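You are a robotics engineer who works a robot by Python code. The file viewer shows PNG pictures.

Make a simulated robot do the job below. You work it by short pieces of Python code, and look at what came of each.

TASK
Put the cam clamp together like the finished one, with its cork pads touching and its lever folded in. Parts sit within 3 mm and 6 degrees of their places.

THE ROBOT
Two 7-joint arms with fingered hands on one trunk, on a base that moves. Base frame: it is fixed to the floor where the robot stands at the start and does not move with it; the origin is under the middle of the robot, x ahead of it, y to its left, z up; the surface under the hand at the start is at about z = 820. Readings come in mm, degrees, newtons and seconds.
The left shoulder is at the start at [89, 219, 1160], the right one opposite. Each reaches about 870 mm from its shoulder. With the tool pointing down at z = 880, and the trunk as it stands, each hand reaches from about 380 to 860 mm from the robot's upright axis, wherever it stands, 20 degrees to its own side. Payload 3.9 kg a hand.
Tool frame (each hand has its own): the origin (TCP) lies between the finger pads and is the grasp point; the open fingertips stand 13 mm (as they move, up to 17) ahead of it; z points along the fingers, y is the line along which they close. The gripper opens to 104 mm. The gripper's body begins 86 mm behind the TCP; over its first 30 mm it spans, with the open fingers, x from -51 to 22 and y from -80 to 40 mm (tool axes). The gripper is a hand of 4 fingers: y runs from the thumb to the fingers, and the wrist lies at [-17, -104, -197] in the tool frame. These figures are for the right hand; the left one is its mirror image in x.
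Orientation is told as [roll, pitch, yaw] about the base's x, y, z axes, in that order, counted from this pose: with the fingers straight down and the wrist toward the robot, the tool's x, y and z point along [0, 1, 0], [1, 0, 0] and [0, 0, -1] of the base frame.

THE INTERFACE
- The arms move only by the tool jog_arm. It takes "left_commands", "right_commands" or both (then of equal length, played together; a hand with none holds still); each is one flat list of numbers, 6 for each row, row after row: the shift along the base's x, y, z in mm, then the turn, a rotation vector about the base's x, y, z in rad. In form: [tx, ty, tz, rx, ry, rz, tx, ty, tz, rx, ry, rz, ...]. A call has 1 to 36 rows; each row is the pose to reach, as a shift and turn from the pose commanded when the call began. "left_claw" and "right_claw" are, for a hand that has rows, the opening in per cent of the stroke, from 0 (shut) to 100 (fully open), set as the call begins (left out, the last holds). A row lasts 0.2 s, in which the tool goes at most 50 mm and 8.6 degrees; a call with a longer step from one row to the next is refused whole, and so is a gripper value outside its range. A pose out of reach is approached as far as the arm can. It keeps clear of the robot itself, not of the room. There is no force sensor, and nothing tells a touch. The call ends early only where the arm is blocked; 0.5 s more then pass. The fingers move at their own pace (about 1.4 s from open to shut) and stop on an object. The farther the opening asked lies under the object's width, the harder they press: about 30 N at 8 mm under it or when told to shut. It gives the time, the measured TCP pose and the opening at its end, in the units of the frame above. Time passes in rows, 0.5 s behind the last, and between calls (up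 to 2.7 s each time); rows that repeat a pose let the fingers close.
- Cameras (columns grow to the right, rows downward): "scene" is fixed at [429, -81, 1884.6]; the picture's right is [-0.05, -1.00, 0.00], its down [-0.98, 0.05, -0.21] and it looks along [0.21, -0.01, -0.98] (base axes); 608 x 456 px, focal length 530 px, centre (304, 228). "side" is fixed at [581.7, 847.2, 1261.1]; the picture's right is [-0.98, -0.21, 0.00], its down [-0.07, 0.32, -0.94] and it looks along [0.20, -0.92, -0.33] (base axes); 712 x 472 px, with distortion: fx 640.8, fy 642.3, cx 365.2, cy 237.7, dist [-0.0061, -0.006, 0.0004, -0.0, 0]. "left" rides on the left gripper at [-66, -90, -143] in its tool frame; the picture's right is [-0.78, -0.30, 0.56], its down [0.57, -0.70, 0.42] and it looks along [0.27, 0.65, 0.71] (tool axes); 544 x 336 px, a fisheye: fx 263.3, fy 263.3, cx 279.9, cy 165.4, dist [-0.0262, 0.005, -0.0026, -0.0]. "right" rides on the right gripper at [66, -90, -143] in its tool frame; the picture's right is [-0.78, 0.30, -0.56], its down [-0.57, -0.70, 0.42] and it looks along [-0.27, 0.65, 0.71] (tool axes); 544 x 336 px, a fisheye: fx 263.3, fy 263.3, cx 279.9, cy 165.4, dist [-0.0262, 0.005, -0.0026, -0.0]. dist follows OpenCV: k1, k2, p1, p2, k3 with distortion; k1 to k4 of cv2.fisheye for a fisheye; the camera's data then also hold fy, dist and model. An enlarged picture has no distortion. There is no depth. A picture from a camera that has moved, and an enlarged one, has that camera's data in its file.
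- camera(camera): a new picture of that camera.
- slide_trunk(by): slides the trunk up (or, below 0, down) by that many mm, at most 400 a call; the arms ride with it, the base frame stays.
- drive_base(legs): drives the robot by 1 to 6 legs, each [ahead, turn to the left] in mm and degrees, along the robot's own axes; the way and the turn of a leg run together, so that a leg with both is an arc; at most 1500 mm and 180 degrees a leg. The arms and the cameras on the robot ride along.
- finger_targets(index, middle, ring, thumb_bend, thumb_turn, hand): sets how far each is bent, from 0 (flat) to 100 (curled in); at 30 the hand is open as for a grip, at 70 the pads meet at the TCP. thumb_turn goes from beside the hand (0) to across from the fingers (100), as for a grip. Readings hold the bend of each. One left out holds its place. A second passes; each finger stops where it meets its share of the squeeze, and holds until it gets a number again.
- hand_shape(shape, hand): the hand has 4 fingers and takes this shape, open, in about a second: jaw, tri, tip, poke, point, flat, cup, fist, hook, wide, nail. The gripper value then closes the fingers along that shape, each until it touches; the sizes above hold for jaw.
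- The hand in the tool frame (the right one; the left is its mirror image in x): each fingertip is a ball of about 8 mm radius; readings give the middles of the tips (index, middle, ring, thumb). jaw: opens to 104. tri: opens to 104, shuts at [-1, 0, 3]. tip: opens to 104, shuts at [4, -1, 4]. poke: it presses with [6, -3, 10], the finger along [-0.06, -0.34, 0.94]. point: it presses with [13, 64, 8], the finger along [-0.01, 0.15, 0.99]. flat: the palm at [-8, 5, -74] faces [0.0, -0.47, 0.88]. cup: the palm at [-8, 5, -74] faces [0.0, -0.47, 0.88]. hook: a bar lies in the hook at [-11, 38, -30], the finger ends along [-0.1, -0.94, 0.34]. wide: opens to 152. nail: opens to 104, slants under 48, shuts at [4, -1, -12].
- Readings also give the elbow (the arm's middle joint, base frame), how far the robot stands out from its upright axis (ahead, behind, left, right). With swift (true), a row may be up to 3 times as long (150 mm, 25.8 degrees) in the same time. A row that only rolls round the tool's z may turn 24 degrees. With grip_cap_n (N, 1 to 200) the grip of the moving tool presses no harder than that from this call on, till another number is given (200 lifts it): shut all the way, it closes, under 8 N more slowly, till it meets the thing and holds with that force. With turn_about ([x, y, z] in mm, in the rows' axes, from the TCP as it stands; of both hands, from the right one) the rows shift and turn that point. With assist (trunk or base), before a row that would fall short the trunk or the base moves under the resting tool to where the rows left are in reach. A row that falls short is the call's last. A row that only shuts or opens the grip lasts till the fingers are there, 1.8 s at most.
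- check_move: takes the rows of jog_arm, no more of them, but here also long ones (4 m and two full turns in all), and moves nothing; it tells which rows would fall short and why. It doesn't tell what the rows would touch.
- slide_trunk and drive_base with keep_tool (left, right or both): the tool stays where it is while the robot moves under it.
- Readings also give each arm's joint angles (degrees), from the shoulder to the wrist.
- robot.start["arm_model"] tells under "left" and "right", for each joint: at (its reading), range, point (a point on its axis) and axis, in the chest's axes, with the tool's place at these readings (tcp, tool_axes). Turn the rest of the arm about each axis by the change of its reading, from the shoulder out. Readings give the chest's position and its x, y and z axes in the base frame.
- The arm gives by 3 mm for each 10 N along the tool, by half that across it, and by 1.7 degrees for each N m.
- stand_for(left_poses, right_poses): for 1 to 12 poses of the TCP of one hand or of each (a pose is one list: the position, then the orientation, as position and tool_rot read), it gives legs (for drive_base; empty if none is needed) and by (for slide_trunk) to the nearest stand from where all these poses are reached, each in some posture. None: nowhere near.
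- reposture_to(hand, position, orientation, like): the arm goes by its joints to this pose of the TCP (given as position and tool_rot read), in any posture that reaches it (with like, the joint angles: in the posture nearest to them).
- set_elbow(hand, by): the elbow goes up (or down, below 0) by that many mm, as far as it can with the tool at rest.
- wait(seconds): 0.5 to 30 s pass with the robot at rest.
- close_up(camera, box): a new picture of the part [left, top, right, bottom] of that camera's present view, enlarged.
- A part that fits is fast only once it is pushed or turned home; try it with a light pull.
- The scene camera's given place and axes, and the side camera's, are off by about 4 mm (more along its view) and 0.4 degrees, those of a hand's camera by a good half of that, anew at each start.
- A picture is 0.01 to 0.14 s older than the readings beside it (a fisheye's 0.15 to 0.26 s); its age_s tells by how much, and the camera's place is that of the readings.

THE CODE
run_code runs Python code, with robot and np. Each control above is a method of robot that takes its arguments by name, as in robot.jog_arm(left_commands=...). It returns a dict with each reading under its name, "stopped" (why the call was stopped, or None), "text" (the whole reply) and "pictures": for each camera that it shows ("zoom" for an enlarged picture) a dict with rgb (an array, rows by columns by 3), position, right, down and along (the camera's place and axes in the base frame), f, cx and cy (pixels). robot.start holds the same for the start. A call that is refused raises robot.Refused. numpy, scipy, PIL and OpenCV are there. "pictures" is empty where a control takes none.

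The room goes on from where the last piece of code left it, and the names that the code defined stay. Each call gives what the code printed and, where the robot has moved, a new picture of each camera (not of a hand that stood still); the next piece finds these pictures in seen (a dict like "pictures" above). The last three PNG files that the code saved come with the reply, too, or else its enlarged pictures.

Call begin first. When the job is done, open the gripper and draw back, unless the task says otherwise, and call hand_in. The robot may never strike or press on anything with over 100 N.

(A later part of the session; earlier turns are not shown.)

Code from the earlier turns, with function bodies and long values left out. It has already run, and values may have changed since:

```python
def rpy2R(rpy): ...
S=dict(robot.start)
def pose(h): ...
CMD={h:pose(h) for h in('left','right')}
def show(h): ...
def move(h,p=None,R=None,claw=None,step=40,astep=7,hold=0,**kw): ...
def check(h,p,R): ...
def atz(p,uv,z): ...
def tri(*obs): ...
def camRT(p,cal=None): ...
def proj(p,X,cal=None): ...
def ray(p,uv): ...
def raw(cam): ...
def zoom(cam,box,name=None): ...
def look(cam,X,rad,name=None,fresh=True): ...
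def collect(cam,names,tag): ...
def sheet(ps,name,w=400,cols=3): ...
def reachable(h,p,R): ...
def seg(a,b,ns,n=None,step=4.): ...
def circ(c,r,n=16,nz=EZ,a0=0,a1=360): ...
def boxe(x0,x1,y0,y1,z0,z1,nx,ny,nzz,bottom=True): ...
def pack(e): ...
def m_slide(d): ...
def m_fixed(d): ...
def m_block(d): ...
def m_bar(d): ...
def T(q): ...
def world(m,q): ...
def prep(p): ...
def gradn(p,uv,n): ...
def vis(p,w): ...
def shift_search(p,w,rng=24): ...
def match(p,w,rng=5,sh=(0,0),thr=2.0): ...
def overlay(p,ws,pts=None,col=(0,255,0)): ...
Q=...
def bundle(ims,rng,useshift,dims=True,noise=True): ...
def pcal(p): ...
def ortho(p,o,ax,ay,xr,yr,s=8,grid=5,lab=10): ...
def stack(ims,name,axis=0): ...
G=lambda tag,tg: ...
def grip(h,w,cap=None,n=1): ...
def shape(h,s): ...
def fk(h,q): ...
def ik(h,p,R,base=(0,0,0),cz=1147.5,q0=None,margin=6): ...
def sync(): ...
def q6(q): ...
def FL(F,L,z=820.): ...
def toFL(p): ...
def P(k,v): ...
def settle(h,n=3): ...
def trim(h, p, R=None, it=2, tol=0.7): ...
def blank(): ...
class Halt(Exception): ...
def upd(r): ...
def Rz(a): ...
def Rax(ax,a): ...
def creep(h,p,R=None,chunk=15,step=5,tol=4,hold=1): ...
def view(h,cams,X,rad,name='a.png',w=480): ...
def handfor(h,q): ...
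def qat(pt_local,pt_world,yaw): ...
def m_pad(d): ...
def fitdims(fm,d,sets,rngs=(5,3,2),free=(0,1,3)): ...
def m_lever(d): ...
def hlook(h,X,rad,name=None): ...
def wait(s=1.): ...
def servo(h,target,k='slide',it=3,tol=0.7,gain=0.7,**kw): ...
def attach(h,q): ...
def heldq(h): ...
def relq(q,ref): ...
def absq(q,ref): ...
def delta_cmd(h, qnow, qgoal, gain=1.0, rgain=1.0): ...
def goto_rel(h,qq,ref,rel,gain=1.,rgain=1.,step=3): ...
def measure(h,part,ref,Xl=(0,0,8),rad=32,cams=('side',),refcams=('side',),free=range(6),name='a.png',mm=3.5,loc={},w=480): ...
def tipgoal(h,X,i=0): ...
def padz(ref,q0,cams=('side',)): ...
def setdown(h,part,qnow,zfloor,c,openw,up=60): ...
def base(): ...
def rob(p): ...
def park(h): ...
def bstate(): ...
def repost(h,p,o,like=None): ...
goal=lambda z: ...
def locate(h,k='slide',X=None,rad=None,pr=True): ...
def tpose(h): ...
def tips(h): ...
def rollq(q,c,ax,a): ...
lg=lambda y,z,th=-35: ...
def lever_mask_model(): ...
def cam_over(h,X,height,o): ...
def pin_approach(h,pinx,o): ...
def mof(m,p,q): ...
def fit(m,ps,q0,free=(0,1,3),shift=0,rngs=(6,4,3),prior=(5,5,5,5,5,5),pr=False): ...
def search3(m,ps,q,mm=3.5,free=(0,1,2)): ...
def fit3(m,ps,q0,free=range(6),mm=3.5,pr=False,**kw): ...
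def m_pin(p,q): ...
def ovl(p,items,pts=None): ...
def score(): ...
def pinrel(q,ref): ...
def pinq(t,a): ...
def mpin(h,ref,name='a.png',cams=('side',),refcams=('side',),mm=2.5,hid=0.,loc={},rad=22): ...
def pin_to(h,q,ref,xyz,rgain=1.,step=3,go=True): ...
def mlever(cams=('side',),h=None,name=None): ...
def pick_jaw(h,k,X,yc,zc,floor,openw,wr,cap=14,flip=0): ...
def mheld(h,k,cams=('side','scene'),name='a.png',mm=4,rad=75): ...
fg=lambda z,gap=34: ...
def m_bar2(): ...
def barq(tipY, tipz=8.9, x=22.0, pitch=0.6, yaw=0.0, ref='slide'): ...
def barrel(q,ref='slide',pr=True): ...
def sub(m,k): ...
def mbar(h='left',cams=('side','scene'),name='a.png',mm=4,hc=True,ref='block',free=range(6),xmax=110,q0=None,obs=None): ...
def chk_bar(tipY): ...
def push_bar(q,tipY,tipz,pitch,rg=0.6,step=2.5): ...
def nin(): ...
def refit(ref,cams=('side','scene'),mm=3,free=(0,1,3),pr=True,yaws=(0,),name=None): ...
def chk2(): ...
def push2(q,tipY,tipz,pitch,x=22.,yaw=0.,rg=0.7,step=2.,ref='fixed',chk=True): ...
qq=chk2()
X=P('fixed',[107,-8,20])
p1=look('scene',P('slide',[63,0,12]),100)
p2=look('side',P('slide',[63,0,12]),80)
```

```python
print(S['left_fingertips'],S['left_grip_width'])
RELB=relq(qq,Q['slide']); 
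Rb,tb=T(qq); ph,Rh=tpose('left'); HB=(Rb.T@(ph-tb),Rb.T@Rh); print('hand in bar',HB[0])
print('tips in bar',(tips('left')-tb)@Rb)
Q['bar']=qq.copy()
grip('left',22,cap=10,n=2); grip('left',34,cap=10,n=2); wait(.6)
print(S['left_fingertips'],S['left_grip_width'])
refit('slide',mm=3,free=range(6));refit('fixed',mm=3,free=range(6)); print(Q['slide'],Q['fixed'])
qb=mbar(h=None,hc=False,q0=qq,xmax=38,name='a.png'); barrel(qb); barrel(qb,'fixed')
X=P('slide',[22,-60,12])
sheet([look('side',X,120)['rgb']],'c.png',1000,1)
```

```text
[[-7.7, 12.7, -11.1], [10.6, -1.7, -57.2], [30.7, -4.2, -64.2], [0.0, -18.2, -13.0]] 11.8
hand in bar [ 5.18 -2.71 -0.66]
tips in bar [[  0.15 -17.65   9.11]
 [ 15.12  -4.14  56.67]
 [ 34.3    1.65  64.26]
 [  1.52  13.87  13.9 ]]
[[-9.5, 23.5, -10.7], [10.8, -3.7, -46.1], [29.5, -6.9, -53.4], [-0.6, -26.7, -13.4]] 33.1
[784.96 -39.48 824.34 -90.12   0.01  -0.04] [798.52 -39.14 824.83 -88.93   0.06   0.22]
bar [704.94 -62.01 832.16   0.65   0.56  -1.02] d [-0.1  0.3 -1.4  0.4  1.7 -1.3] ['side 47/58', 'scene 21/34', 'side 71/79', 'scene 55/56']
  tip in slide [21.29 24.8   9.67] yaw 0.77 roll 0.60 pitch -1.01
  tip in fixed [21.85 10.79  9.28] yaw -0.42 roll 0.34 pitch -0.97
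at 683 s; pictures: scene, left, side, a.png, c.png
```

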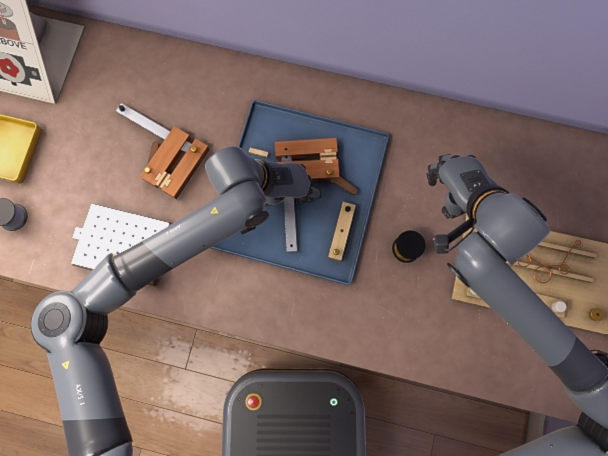

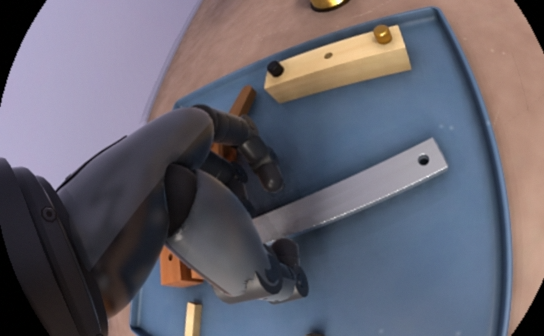

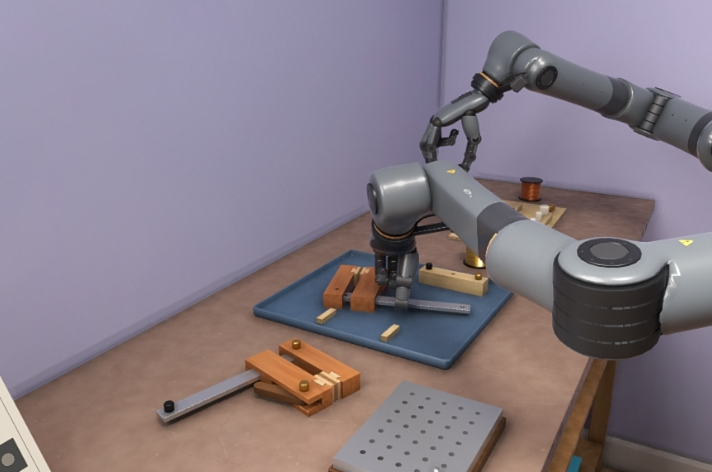

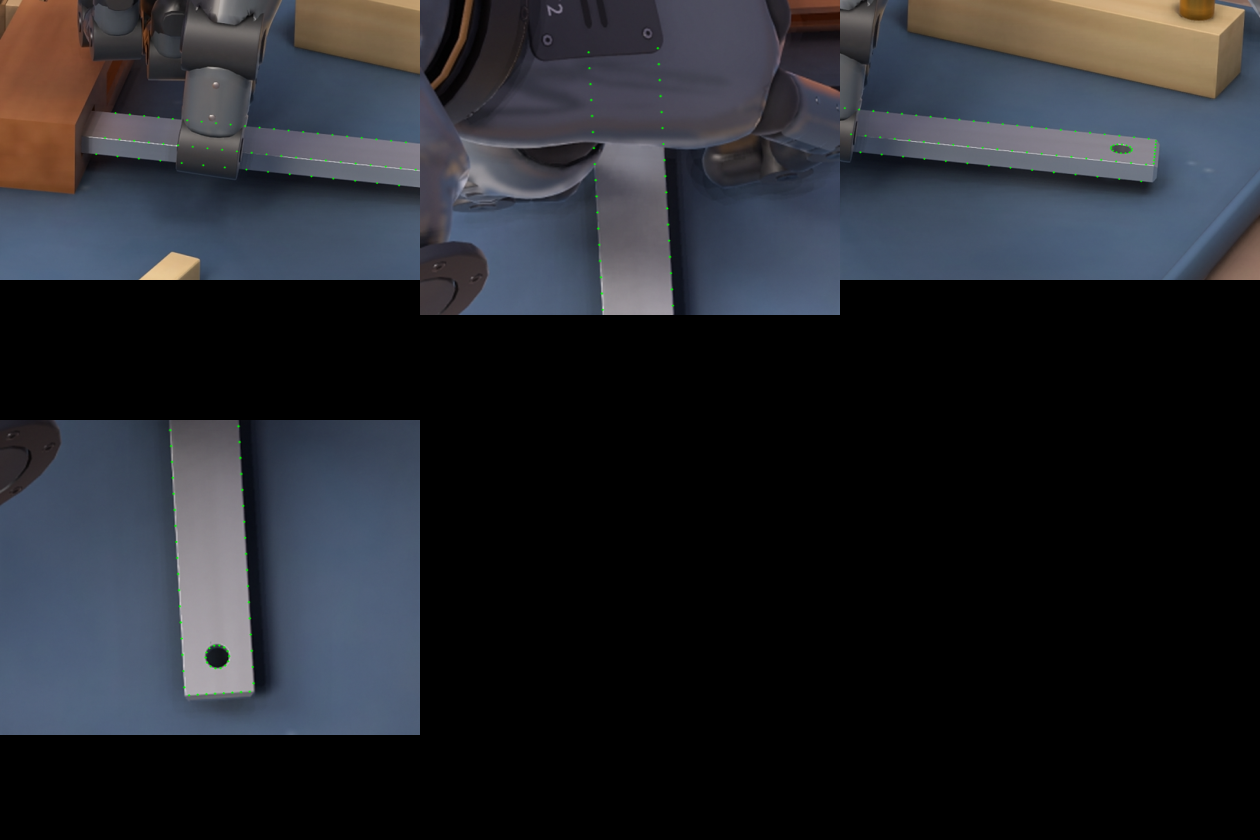

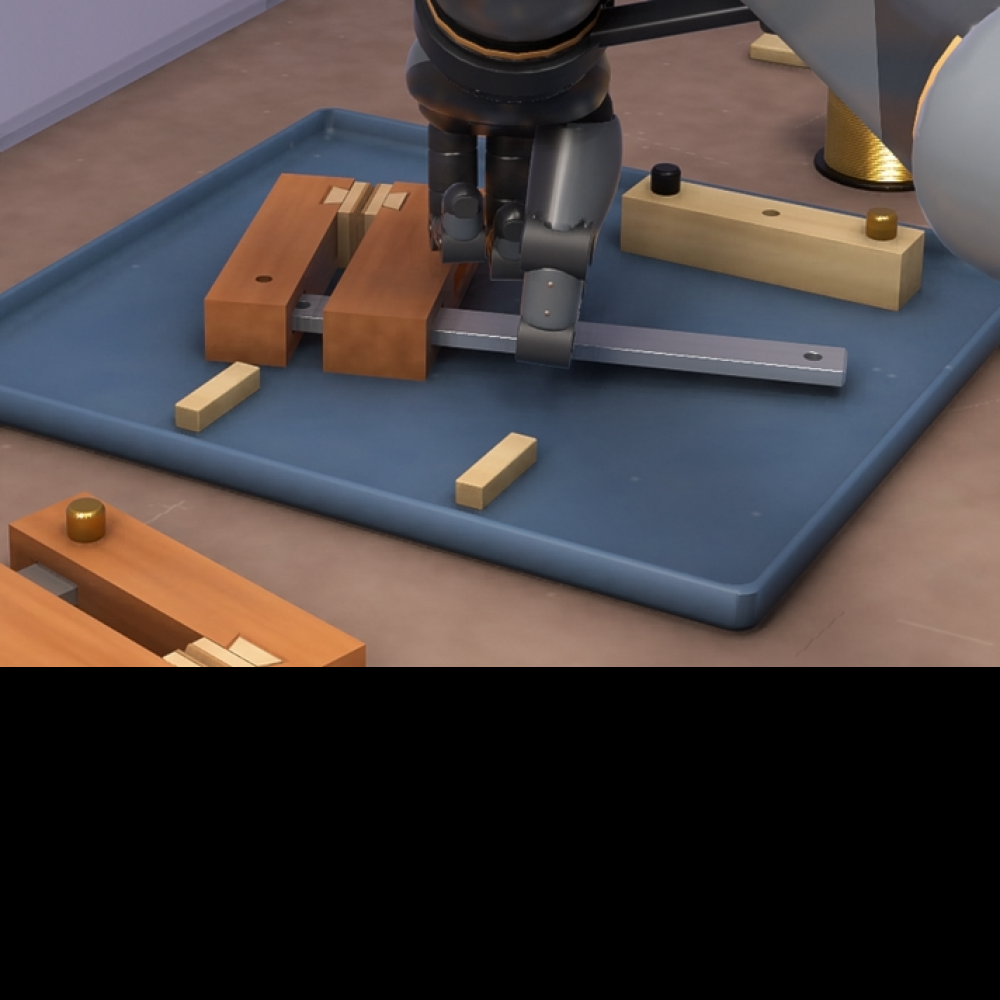

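```python
Q['slide']=np.r_[Q['slide'][:2],824.4,Q['slide'][3]]; Q['fixed']=np.r_[Q['fixed'][:2],824.4,Q['fixed'][3]]
Q['bar']=qb.copy()
Rb,tb=T(qb); 
g=P(qb,HB[0]+[-72,1.0,0.3]); p0,_=tpose('left'); print(g,p0)
tgt=CMD['left'][0]+(g-p0)
if reachable('left',tgt,CMD['left'][1]): creep('left',tgt,chunk=25,step=6)
wait(.5); tp=locate('left','block'); move('left',CMD['left'][0]+(g-tp),step=1.5,hold=1); wait(.5); tp=locate('left','block')
print('tips in bar',(tips('left')-tb)@Rb, S['left_joints'] if 'left_joints' in S else [k for k in S])
for o in ([0,-15,90],[0,-15,80],[0,-15,100],[0,0,90],[0,-25,90]):
    R=rpy2R(o); p=P('slide',[25,-14,23.8])-R@np.array([6,-3,10.])
    print(o,p,ik('right',p,o,*bstate()))
X=P(qb,[-72,0,3]); sheet([look('side',X,60)['rgb'],hlook('left',X,50)['rgb']],'c.png',600,2)
```

```text
[638.16 -64.48 830.59] [710.24 -65.06 832.96]
true [638.32 -63.31 831.44] pic err [-0.22  0.39  0.49] true-cmd [0.24 0.4  1.71] ['left 83/108']
true [638.45 -65.17 830.39] pic err [-0.3   0.14  0.39] true-cmd [ 0.53 -0.28  1.52] ['left 78/108']
tips in bar [[-71.15 -27.91   8.69]
 [-55.68   0.45  45.59]
 [-37.79   6.72  52.92]
 [-71.96  22.8   14.54]] ['stopped', 'text', 'clock', 'left_position', 'left_tool_rot', 'left_grip_width', 'left_shape', 'left_bend', 'left_fingertips', 'left_joint angles', 'left_elbow', 'right_position', 'right_tool_rot', 'right_grip_width', 'right_shape', 'right_bend', 'right_fingertips', 'right_joint angles', 'right_elbow', 'trunk travel left (down, up)', 'robot x, y, heading', 'stands out', 'chest position', 'chest axes', 'pictures', 'arm_model', "left joints allow a turn about the tool's z of", "right joints allow a turn about the tool's z of", 'stopped in row 3 (right hand)', 'cut short']
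[0, -15, 90] [776.91 -64.14 858.64] (0.0, array([ 66.,  20., -24.,  55.,  89., -85., -61.]))
[0, -15, 80] [776.87 -65.19 858.64] (0.0, array([ 61.,  27., -31.,  68.,  90., -74., -48.]))
[0, -15, 100] [776.76 -63.11 858.64] (0.0, array([ 77.,  11., -10.,  30.,  78., -96., -78.]))
[0, 0, 90] [776.91 -61.45 858.2 ] (0.0, array([ 74.,  21., -39.,  53.,  89., -84., -55.]))
[0, -25, 90] [776.91 -65.96 858.53] (0.0, array([ 62.,  19., -18.,  53.,  94., -84., -66.]))
at 688 s; pictures: scene, left, side, c.png
```

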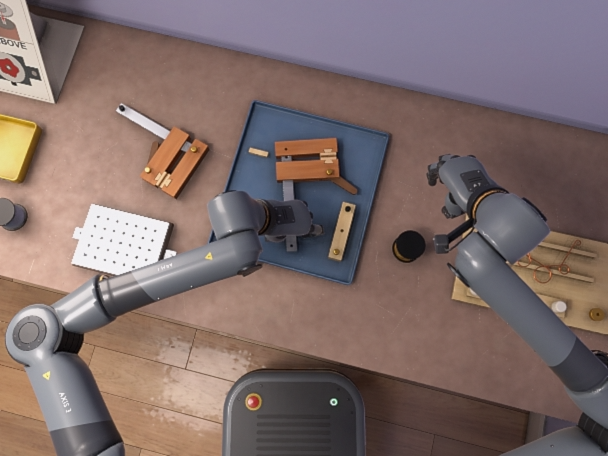

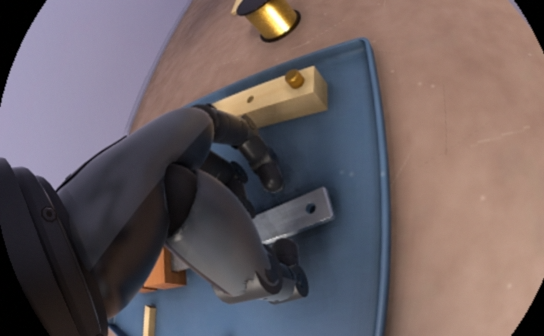

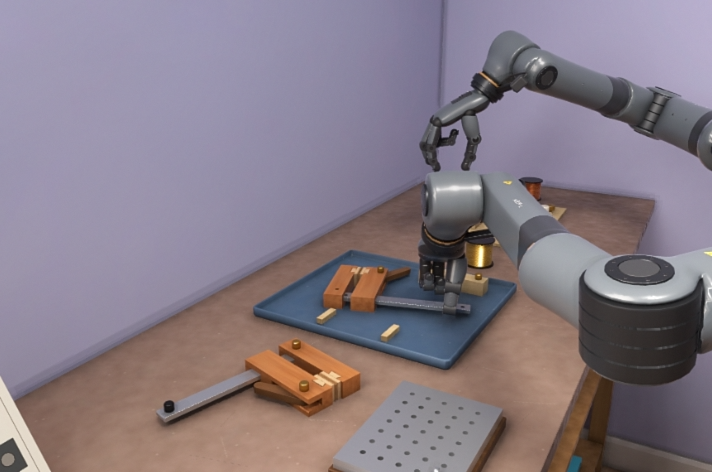

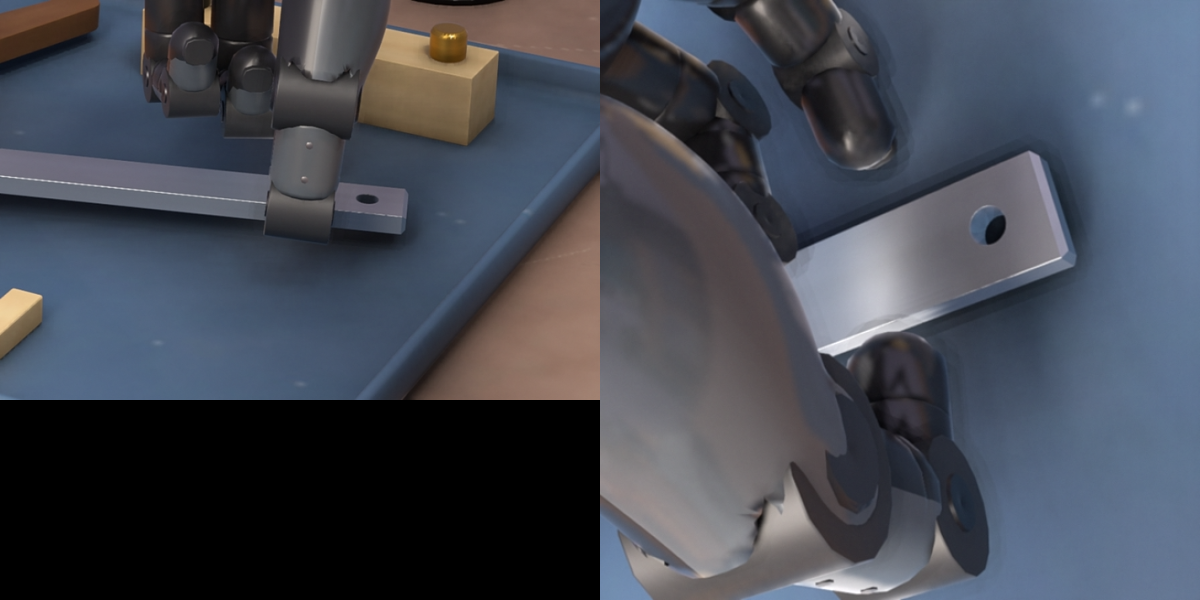

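```python
move('left',CMD['left'][0]+[0,0.5,-1.5],step=1.5,hold=1)
grip('left',0,cap=10,n=3); wait(.5); print(S['left_grip_width'],S['left_fingertips'])
locate('left','block'); attach('left',qb); qq=chk2()
shape('right','poke'); print(S['right_fingertips'],S['right_joint angles'])
o=[0,-15,80]; R=rpy2R(o); p=P('slide',[25,-14,23.8])-R@np.array([6,-3,10.])
p1=np.array([760,-260,990.])
print(reachable('right',p1,o))
```

```text
13.3 [[-7.7, 11.4, -11.7], [10.6, -2.7, -56.7], [30.0, -5.8, -63.6], [0.0, -18.4, -13.1]]
true [638.59 -65.13 829.44] pic err [-0.41  1.06  0.17] true-cmd [ 0.66 -0.75  2.06] ['left 83/108']
   slide moved [-0.21  0.02  0.  ] yaw -0.05 ['side 101/113', 'scene 87/101'] 
   fixed moved [ 0.23 -0.31  0.  ] yaw -0.06 ['side 70/119', 'scene 102/107'] 
bar [705.12 -61.73 831.58   0.4    0.52  -1.76] d [ 0.2  0.3 -0.6 -0.2 -0.  -0.7] ['side 59/59', 'scene 14/34', 'side 59/79', 'scene 32/55', 'left 40/85']
  tip in slide [21.44 25.13 10.4 ] yaw 0.57 roll 0.52 pitch -1.76
  tip in fixed [21.76 10.67 10.4 ] yaw -0.61 roll 0.52 pitch -1.76
  fixed in slide [-0.09 14.02  1.18]
[[6.6, 1.1, 3.6], [-11.0, -3.5, -43.4], [-30.2, -6.7, -48.0], [16.2, 0.3, -34.0]] [47.8, 85.5, -26.1, 119.4, 81.0, -74.1, 34.3]
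True
at 694 s; pictures: scene, right, left, side, a.png
```

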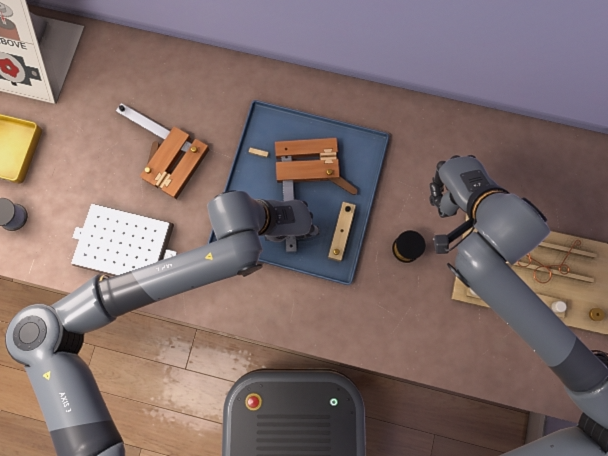

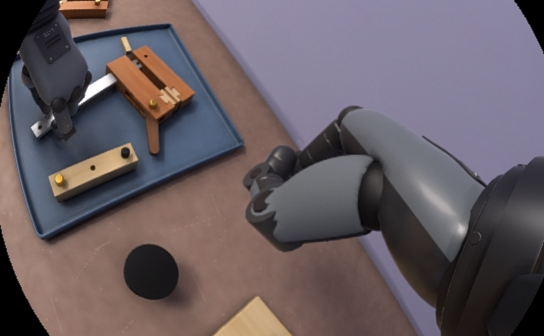

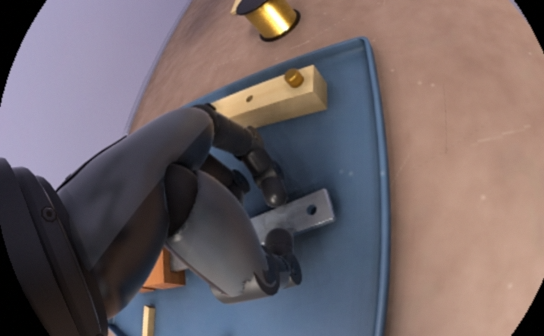

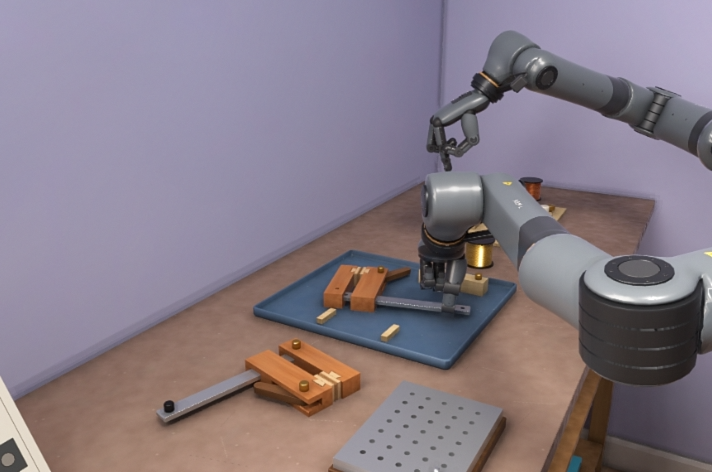

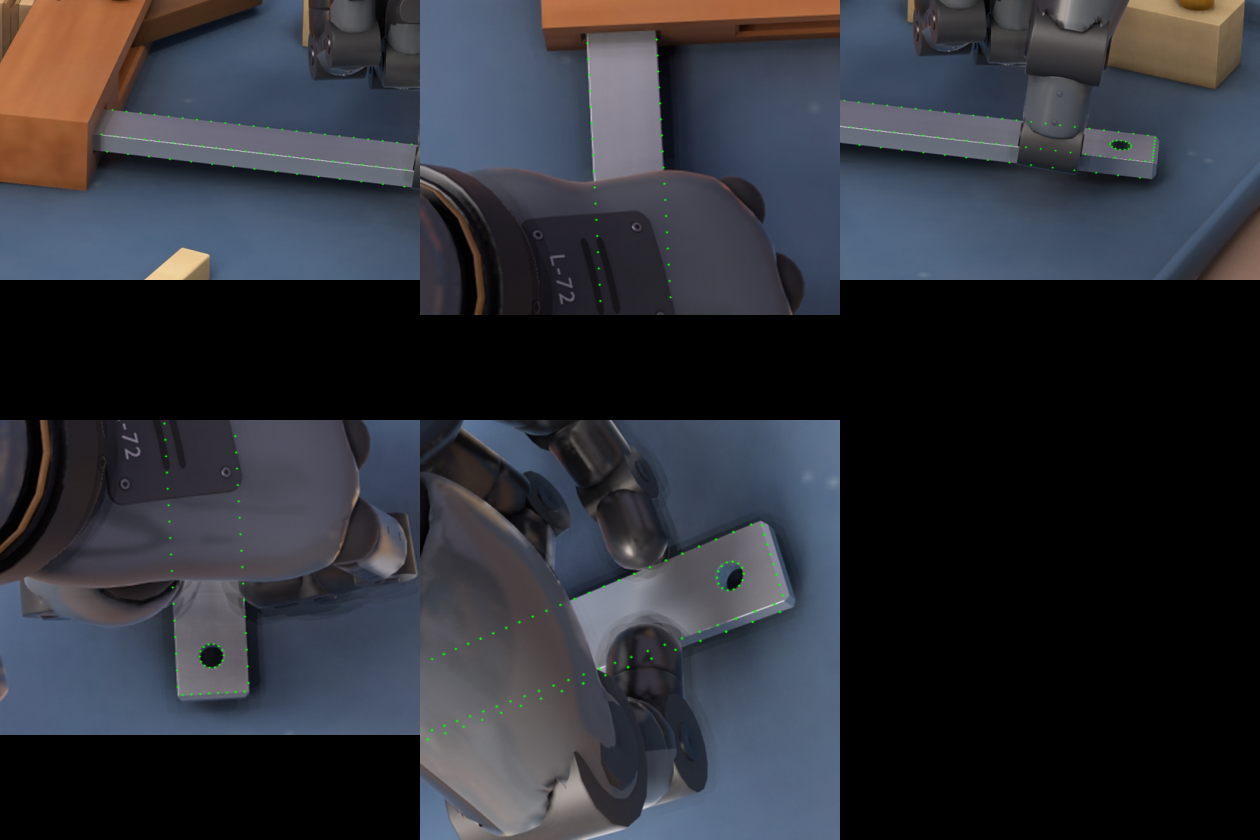

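```python
move('left',CMD['left'][0]+[0,0,3.8],step=1.5,hold=1)
qq=chk2()
move('right',p1,o,step=25,astep=6); wait(.5); print(S['right_fingertips'],S['right_joint angles'])
p2=p+[0,0,60]
if reachable('right',p2,o): creep('right',p2,chunk=80,step=15)
wait(.5); show('right'); print(S['right_fingertips'],S['right_joint angles'])
```

```text
slide moved [0.25 0.09 0.  ] yaw -0.01 ['side 103/113', 'scene 86/101'] 
bar [705.4  -61.65 832.77   0.29   0.7   -0.25] d [ 0.  -0.2 -1.6 -0.1  0.2  1.4] ['side 59/59', 'scene 17/35', 'side 68/79', 'scene 25/56', 'left 42/86']
  tip in slide [21.64 25.2   8.82] yaw 0.48 roll 0.70 pitch -0.25
  tip in fixed [21.77 11.17  8.82] yaw -0.78 roll 0.70 pitch -0.25
  fixed in slide [ 0.12 13.56  1.26]
[[6.9, 0.4, 3.7], [-11.4, -3.9, -46.2], [-29.5, -6.9, -53.6], [6.9, -3.8, -40.0]] [67.8, 48.9, -25.0, 63.7, 108.6, -91.4, -53.7]
right [776.7 -67.5 918.7] [ -0.2 -15.   80. ] w 0.0 cmd [776.69 -65.17 918.64] [  0. -15.  80.] t 705.1
[[6.9, 0.4, 3.7], [-11.4, -3.9, -46.2], [-29.5, -6.9, -53.6], [6.9, -3.8, -40.0]] [68.1, 32.8, -36.2, 69.3, 98.9, -72.9, -43.8]
at 705 s; pictures: scene, right, left, side, a.png
```

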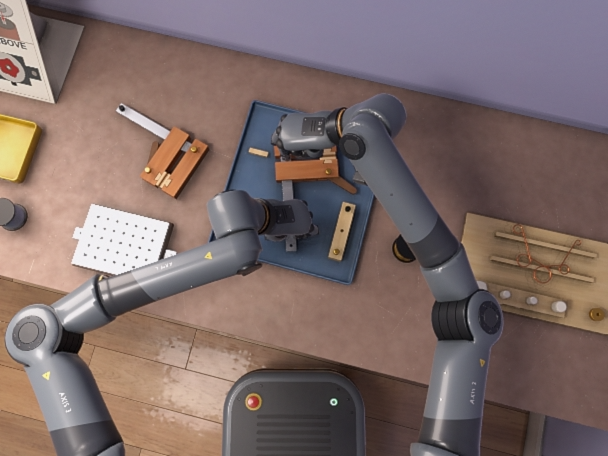

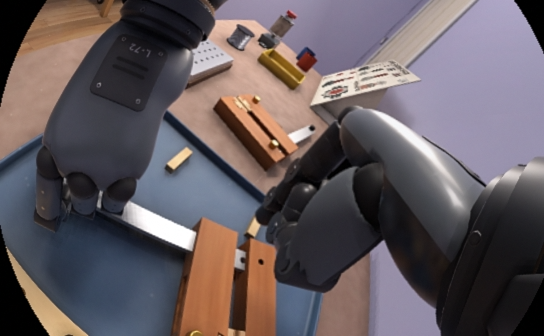

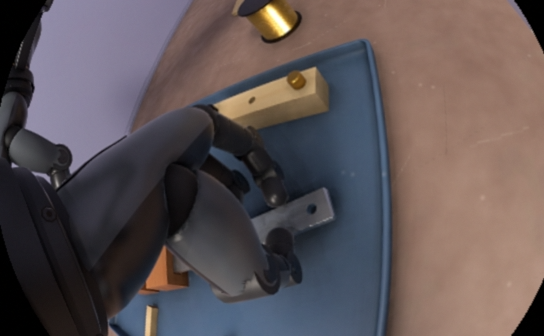

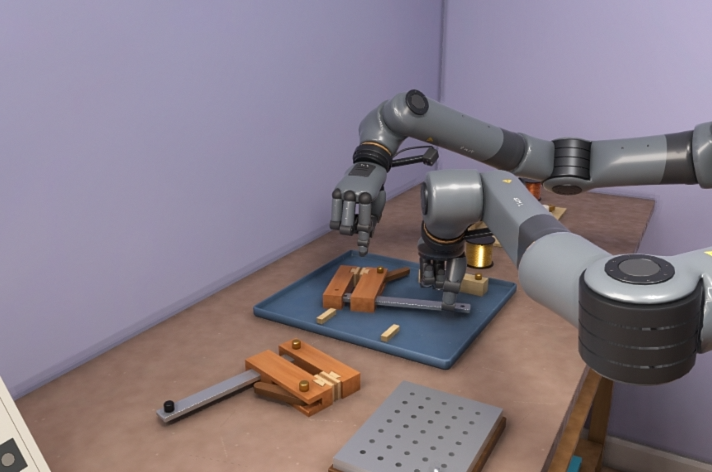

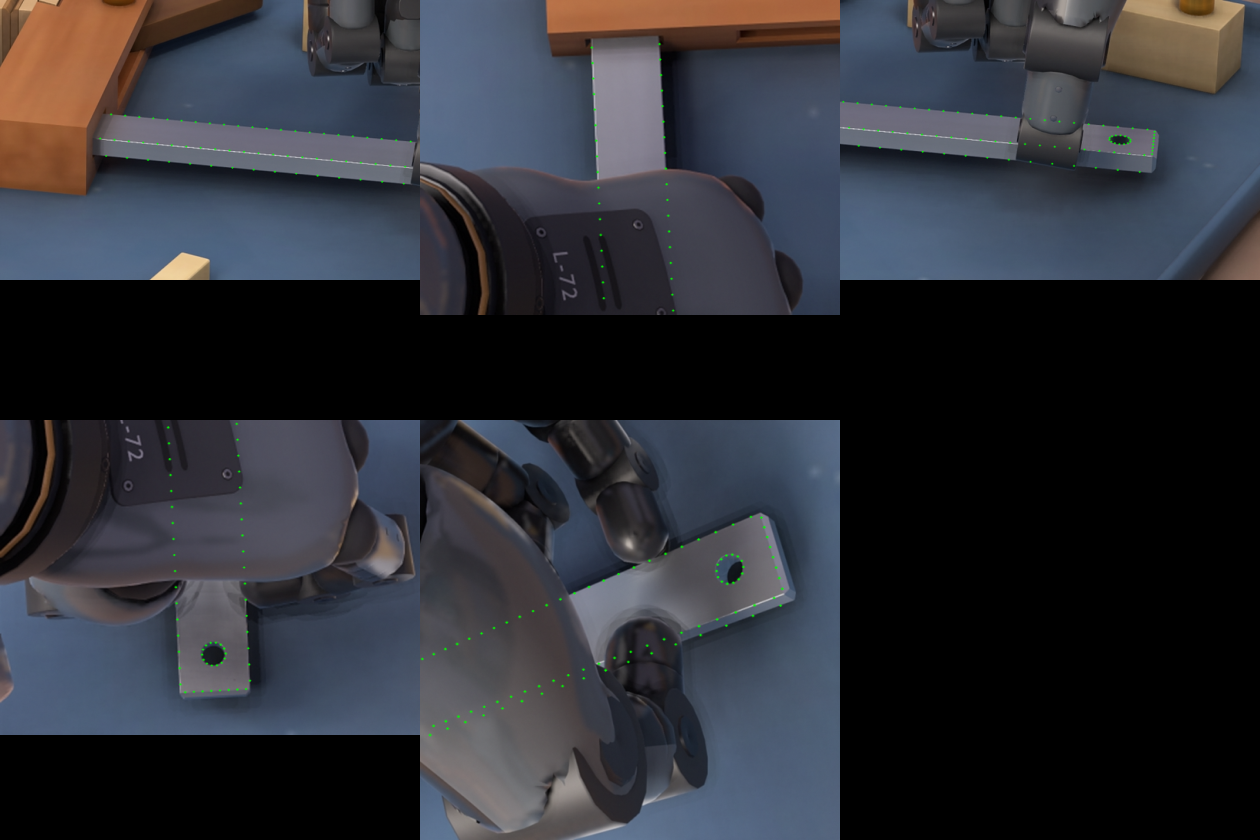

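```python
tp=locate('right','slide')
def ftip(h='right'): return tips(h)[0]
def tip_to(h,X,step=4,chunk=20): creep(h,CMD[h][0]+(np.array(X)-ftip(h)),chunk=chunk,step=step)
tip_to('right',P('slide',[23,-16,23.8+22])); wait(.5); locate('right','slide')
tip_to('right',P('slide',[23,-16,23.8+13]),step=2); wait(.5); locate('right','slide'); print(relq(np.r_[ftip(),0],Q['slide'])[:3],S['right_fingertips'][0],S['right_bend'])
X=P('slide',[23,-16,28]); sheet([look('side',X,35)['rgb'],hlook('right',X,40)['rgb']],'c.png',600,2)
```

```text
true [775.99 -68.38 918.97] pic err [ 1.52  1.43 -0.27] true-cmd [-0.71 -3.21  0.33] ['right 70/91']
true [776.27 -61.73 873.36] pic err [-0.28  0.11  1.  ] true-cmd [ 0.02 -0.06 -0.  ] ['right 52/89']
true [775.47 -63.85 863.04] pic err [-0.19 -1.    1.46] true-cmd [-0.05  0.96 -1.65] ['right 50/89']
[ 21.98 -16.07  35.16] [6.9, 0.4, 3.7] [71.0, 93.0, 95.0, 100.0, 100.0]
at 711 s; pictures: scene, right, side, c.png
```

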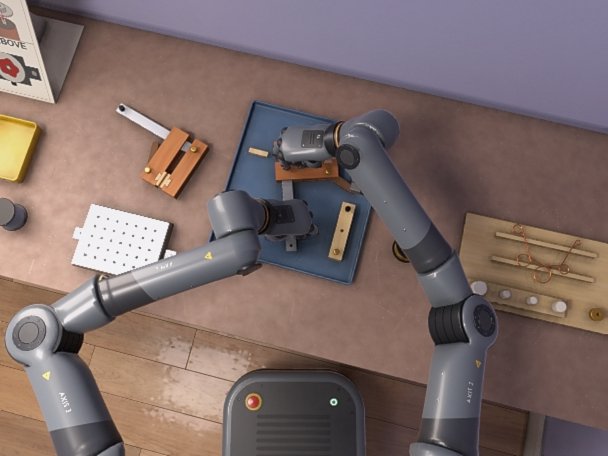

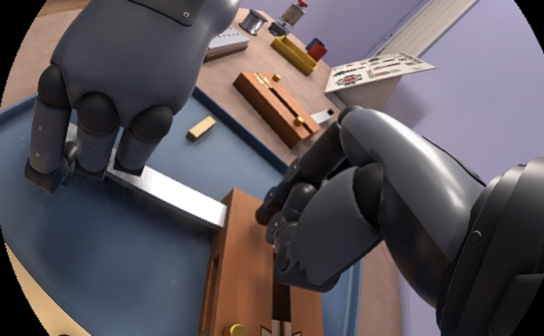

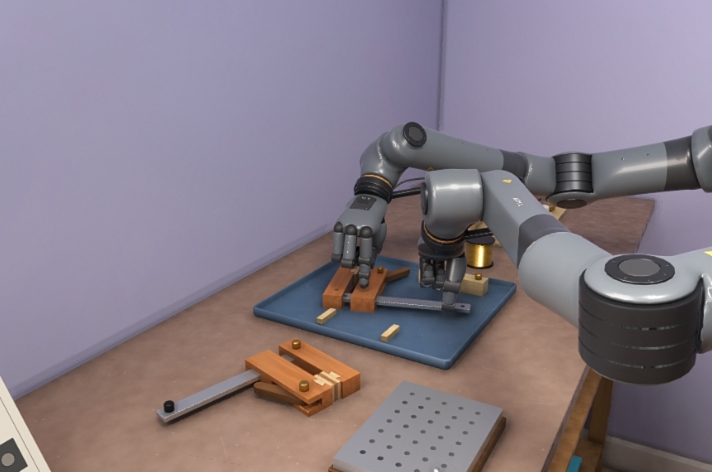

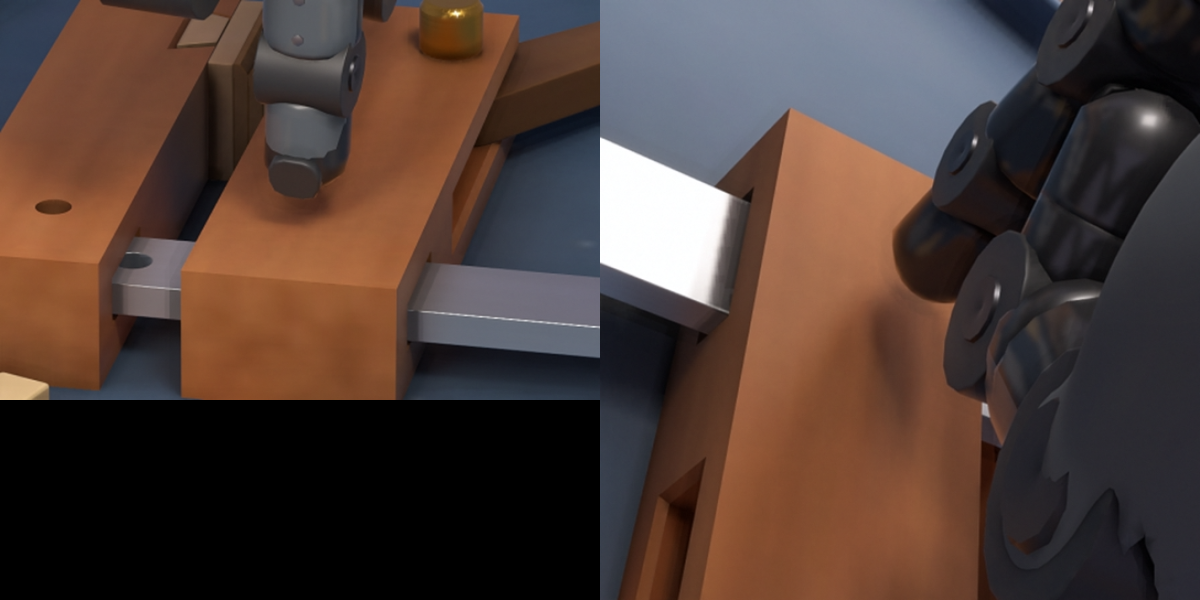

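```python
for i in range(5):
    move('right',CMD['right'][0]+[0,0,-1.0],step=1,hold=1); wait(.5)
    e=pose('right')[0]-CMD['right'][0]; print(i,e,S['right_fingertips'][0],S['right_bend'][0])
    if np.linalg.norm(np.array(S['right_fingertips'][0])-[6.9,.4,3.7])>1.2: break
locate('right','slide'); print(relq(np.r_[ftip(),0],Q['slide'])[:3])
X=P('slide',[23,-16,28]); sheet([look('side',X,35)['rgb'],hlook('right',X,40)['rgb']],'c.png',600,2)
```

```text
0 [-0.82 -0.29  0.8 ] [6.9, 0.4, 3.7] 71.0
1 [-0.52  0.71 -0.2 ] [6.9, 0.4, 3.7] 71.0
2 [ 0.18 -0.39  0.5 ] [6.9, 0.4, 3.7] 71.0
3 [ 0.78 -0.39 -0.8 ] [6.9, 0.4, 3.7] 71.0
4 [-0.02  0.01  0.4 ] [6.9, 0.4, 3.7] 71.0
true [774.87 -65.27 859.55] pic err [1.07 0.48 1.59] true-cmd [-0.65 -0.46 -0.14] ['right 48/90']
[ 23.41 -16.67  31.66]
at 716 s; pictures: scene, right, side, c.png
```

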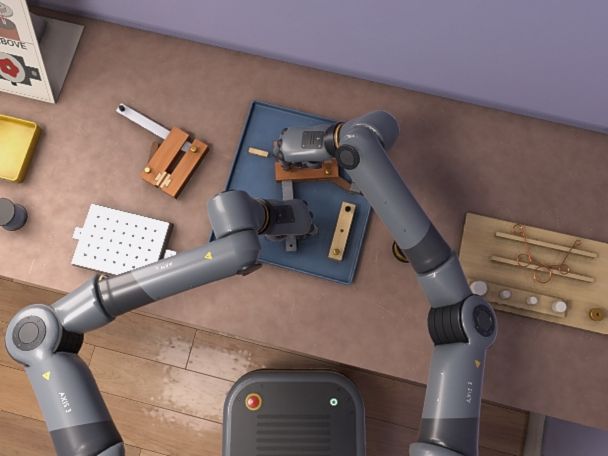

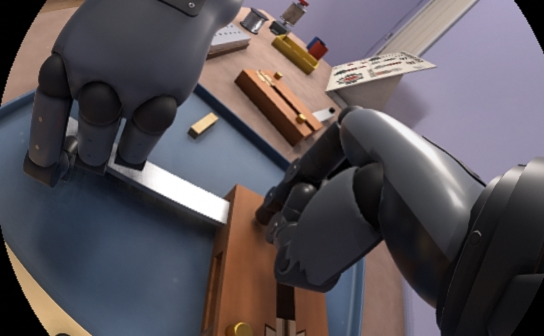

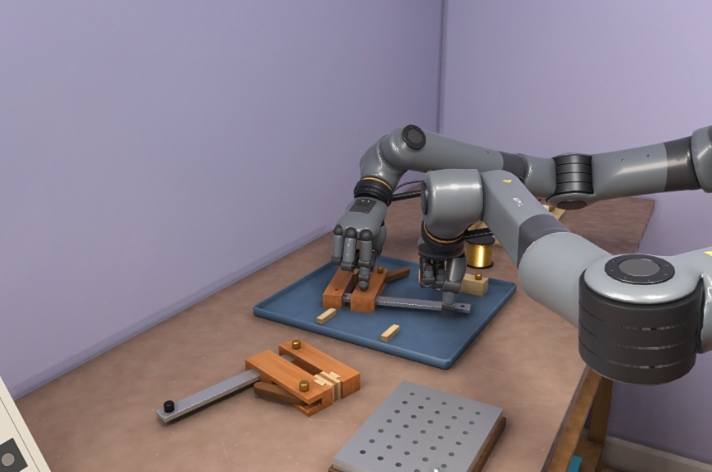

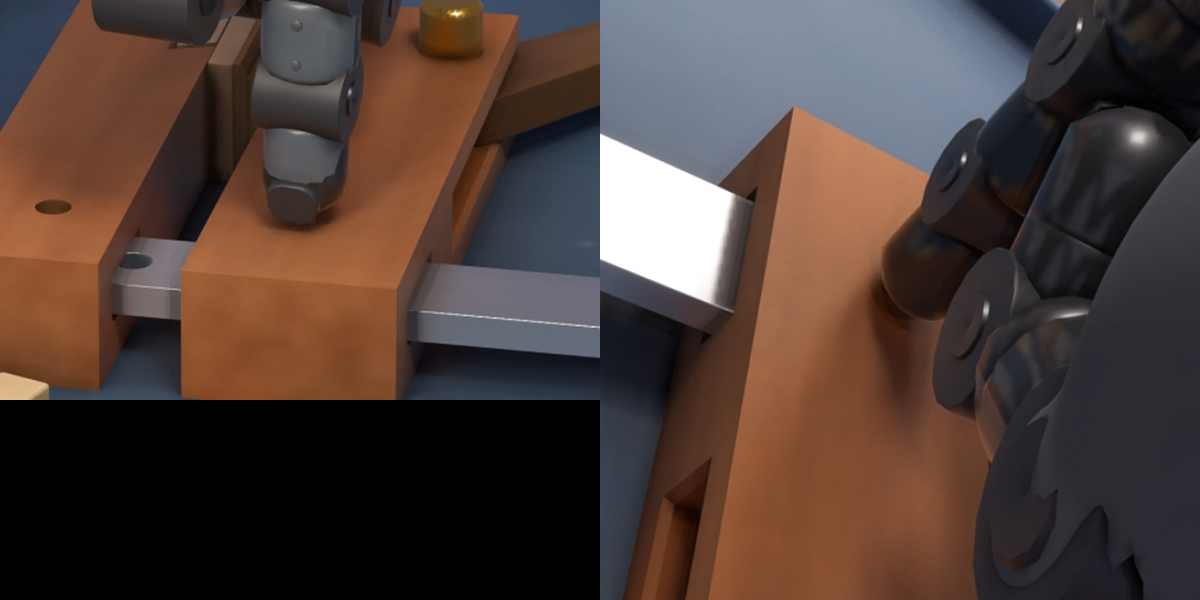

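```python
for i in range(4):
    move('right',CMD['right'][0]+[0,0,-0.8],step=1,hold=1); wait(.5)
    e=pose('right')[0]-CMD['right'][0]; print(i,e,S['right_fingertips'][0],S['right_bend'][0])
    if np.linalg.norm(np.array(S['right_fingertips'][0])-[6.9,.4,3.7])>0.8: break
locate('right','slide'); print(relq(np.r_[ftip(),0],Q['slide'])[:3])
X=P('slide',[23,-16,28]); sheet([look('side',X,35)['rgb'],hlook('right',X,40)['rgb']],'c.png',600,2)
```

```text
0 [ 0.38 -0.79 -0.3 ] [6.9, 0.4, 3.7] 71.0
1 [ 0.48 -0.89  0.3 ] [6.9, 0.4, 3.7] 71.0
2 [-0.92 -1.09  0.8 ] [6.7, -0.9, 1.8] 71.0
true [776.11 -64.03 856.7 ] pic err [ 0.   -0.84  2.09] true-cmd [ 0.59  0.78 -0.6 ] ['right 47/89']
[ 23.91 -15.54  30.31]
at 720 s; pictures: scene, side, c.png
```

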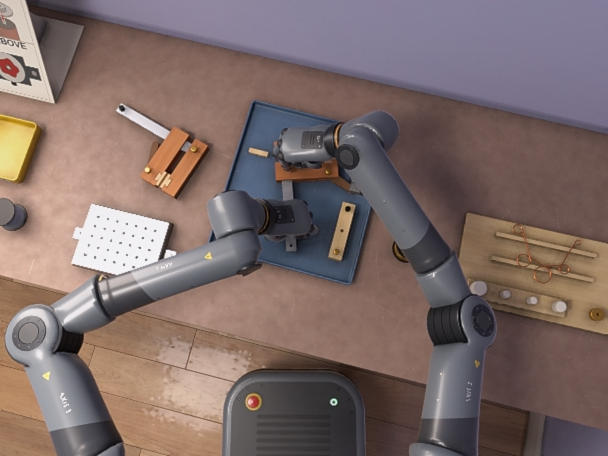

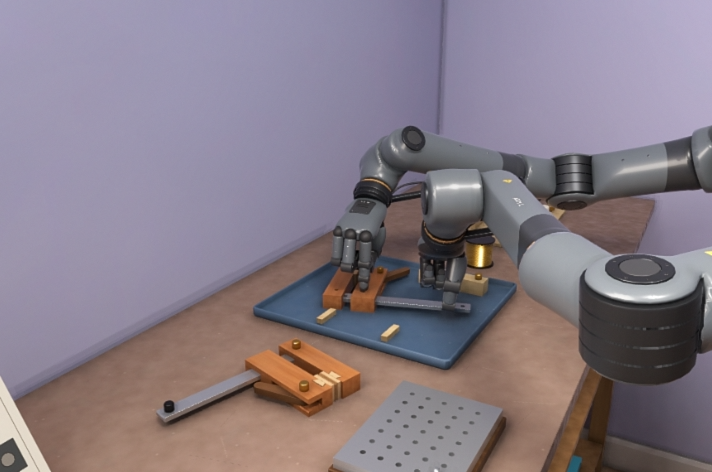

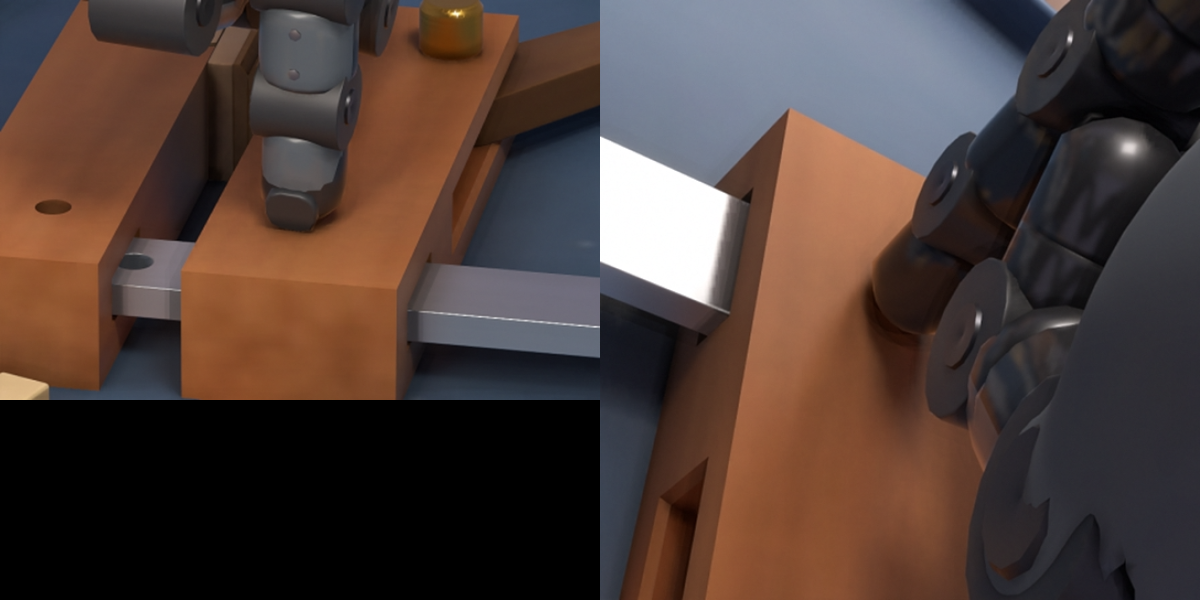

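```python
move('right',CMD['right'][0]+[0,0,-0.7],step=1,hold=1)
def chk3():
    wait(.5); refit('slide',mm=4,yaws=(-1.5,0,1.5)); refit('fixed',cams=('side',),mm=8,yaws=(-1.5,0,1.5))
    locate('left','block',pr=False); q0=heldq('left')
    ys=relq(q0,Q['slide'])[1]+104.8
    q=mbar(name='a.png',mm=3,xmax=104.8-(ys+37.6)-1); barrel(q); barrel(q,'fixed'); print('  fixed in slide',relq(Q['fixed'],Q['slide'])[[0,1,3]],S['right_fingertips'][0]); return q
move('left',CMD['left'][0]+[7,0,0.2],step=1.5,hold=1)
qq=chk3()
X=P('slide',[23,-5,18]); sheet([look('side',X,55)['rgb'],look('scene',X,90)['rgb']],'c.png',600,2)
```

```text
slide moved [0.16 1.85 0.  ] yaw 0.65 ['side 95/113', 'scene 76/101'] 
   fixed moved [1.8  2.76 0.  ] yaw -1.43 ['side 97/119'] 
bar [711.37 -60.68 832.51   1.48   0.39  -0.65] d [-0.2  1.4  0.2  1.2 -0.3 -0.3] ['side 56/58', 'scene 11/34', 'side 66/79', 'scene 22/56', 'left 40/85']
  tip in slide [20.89 31.45  9.3 ] yaw 1.02 roll 0.39 pitch -0.65
  tip in fixed [21.47 14.26  9.3 ] yaw 1.84 roll 0.39 pitch -0.65
  fixed in slide [-0.78 17.49 -0.82] [7.3, -0.1, 3.2]
at 723 s; pictures: scene, left, side, a.png, c.png
```

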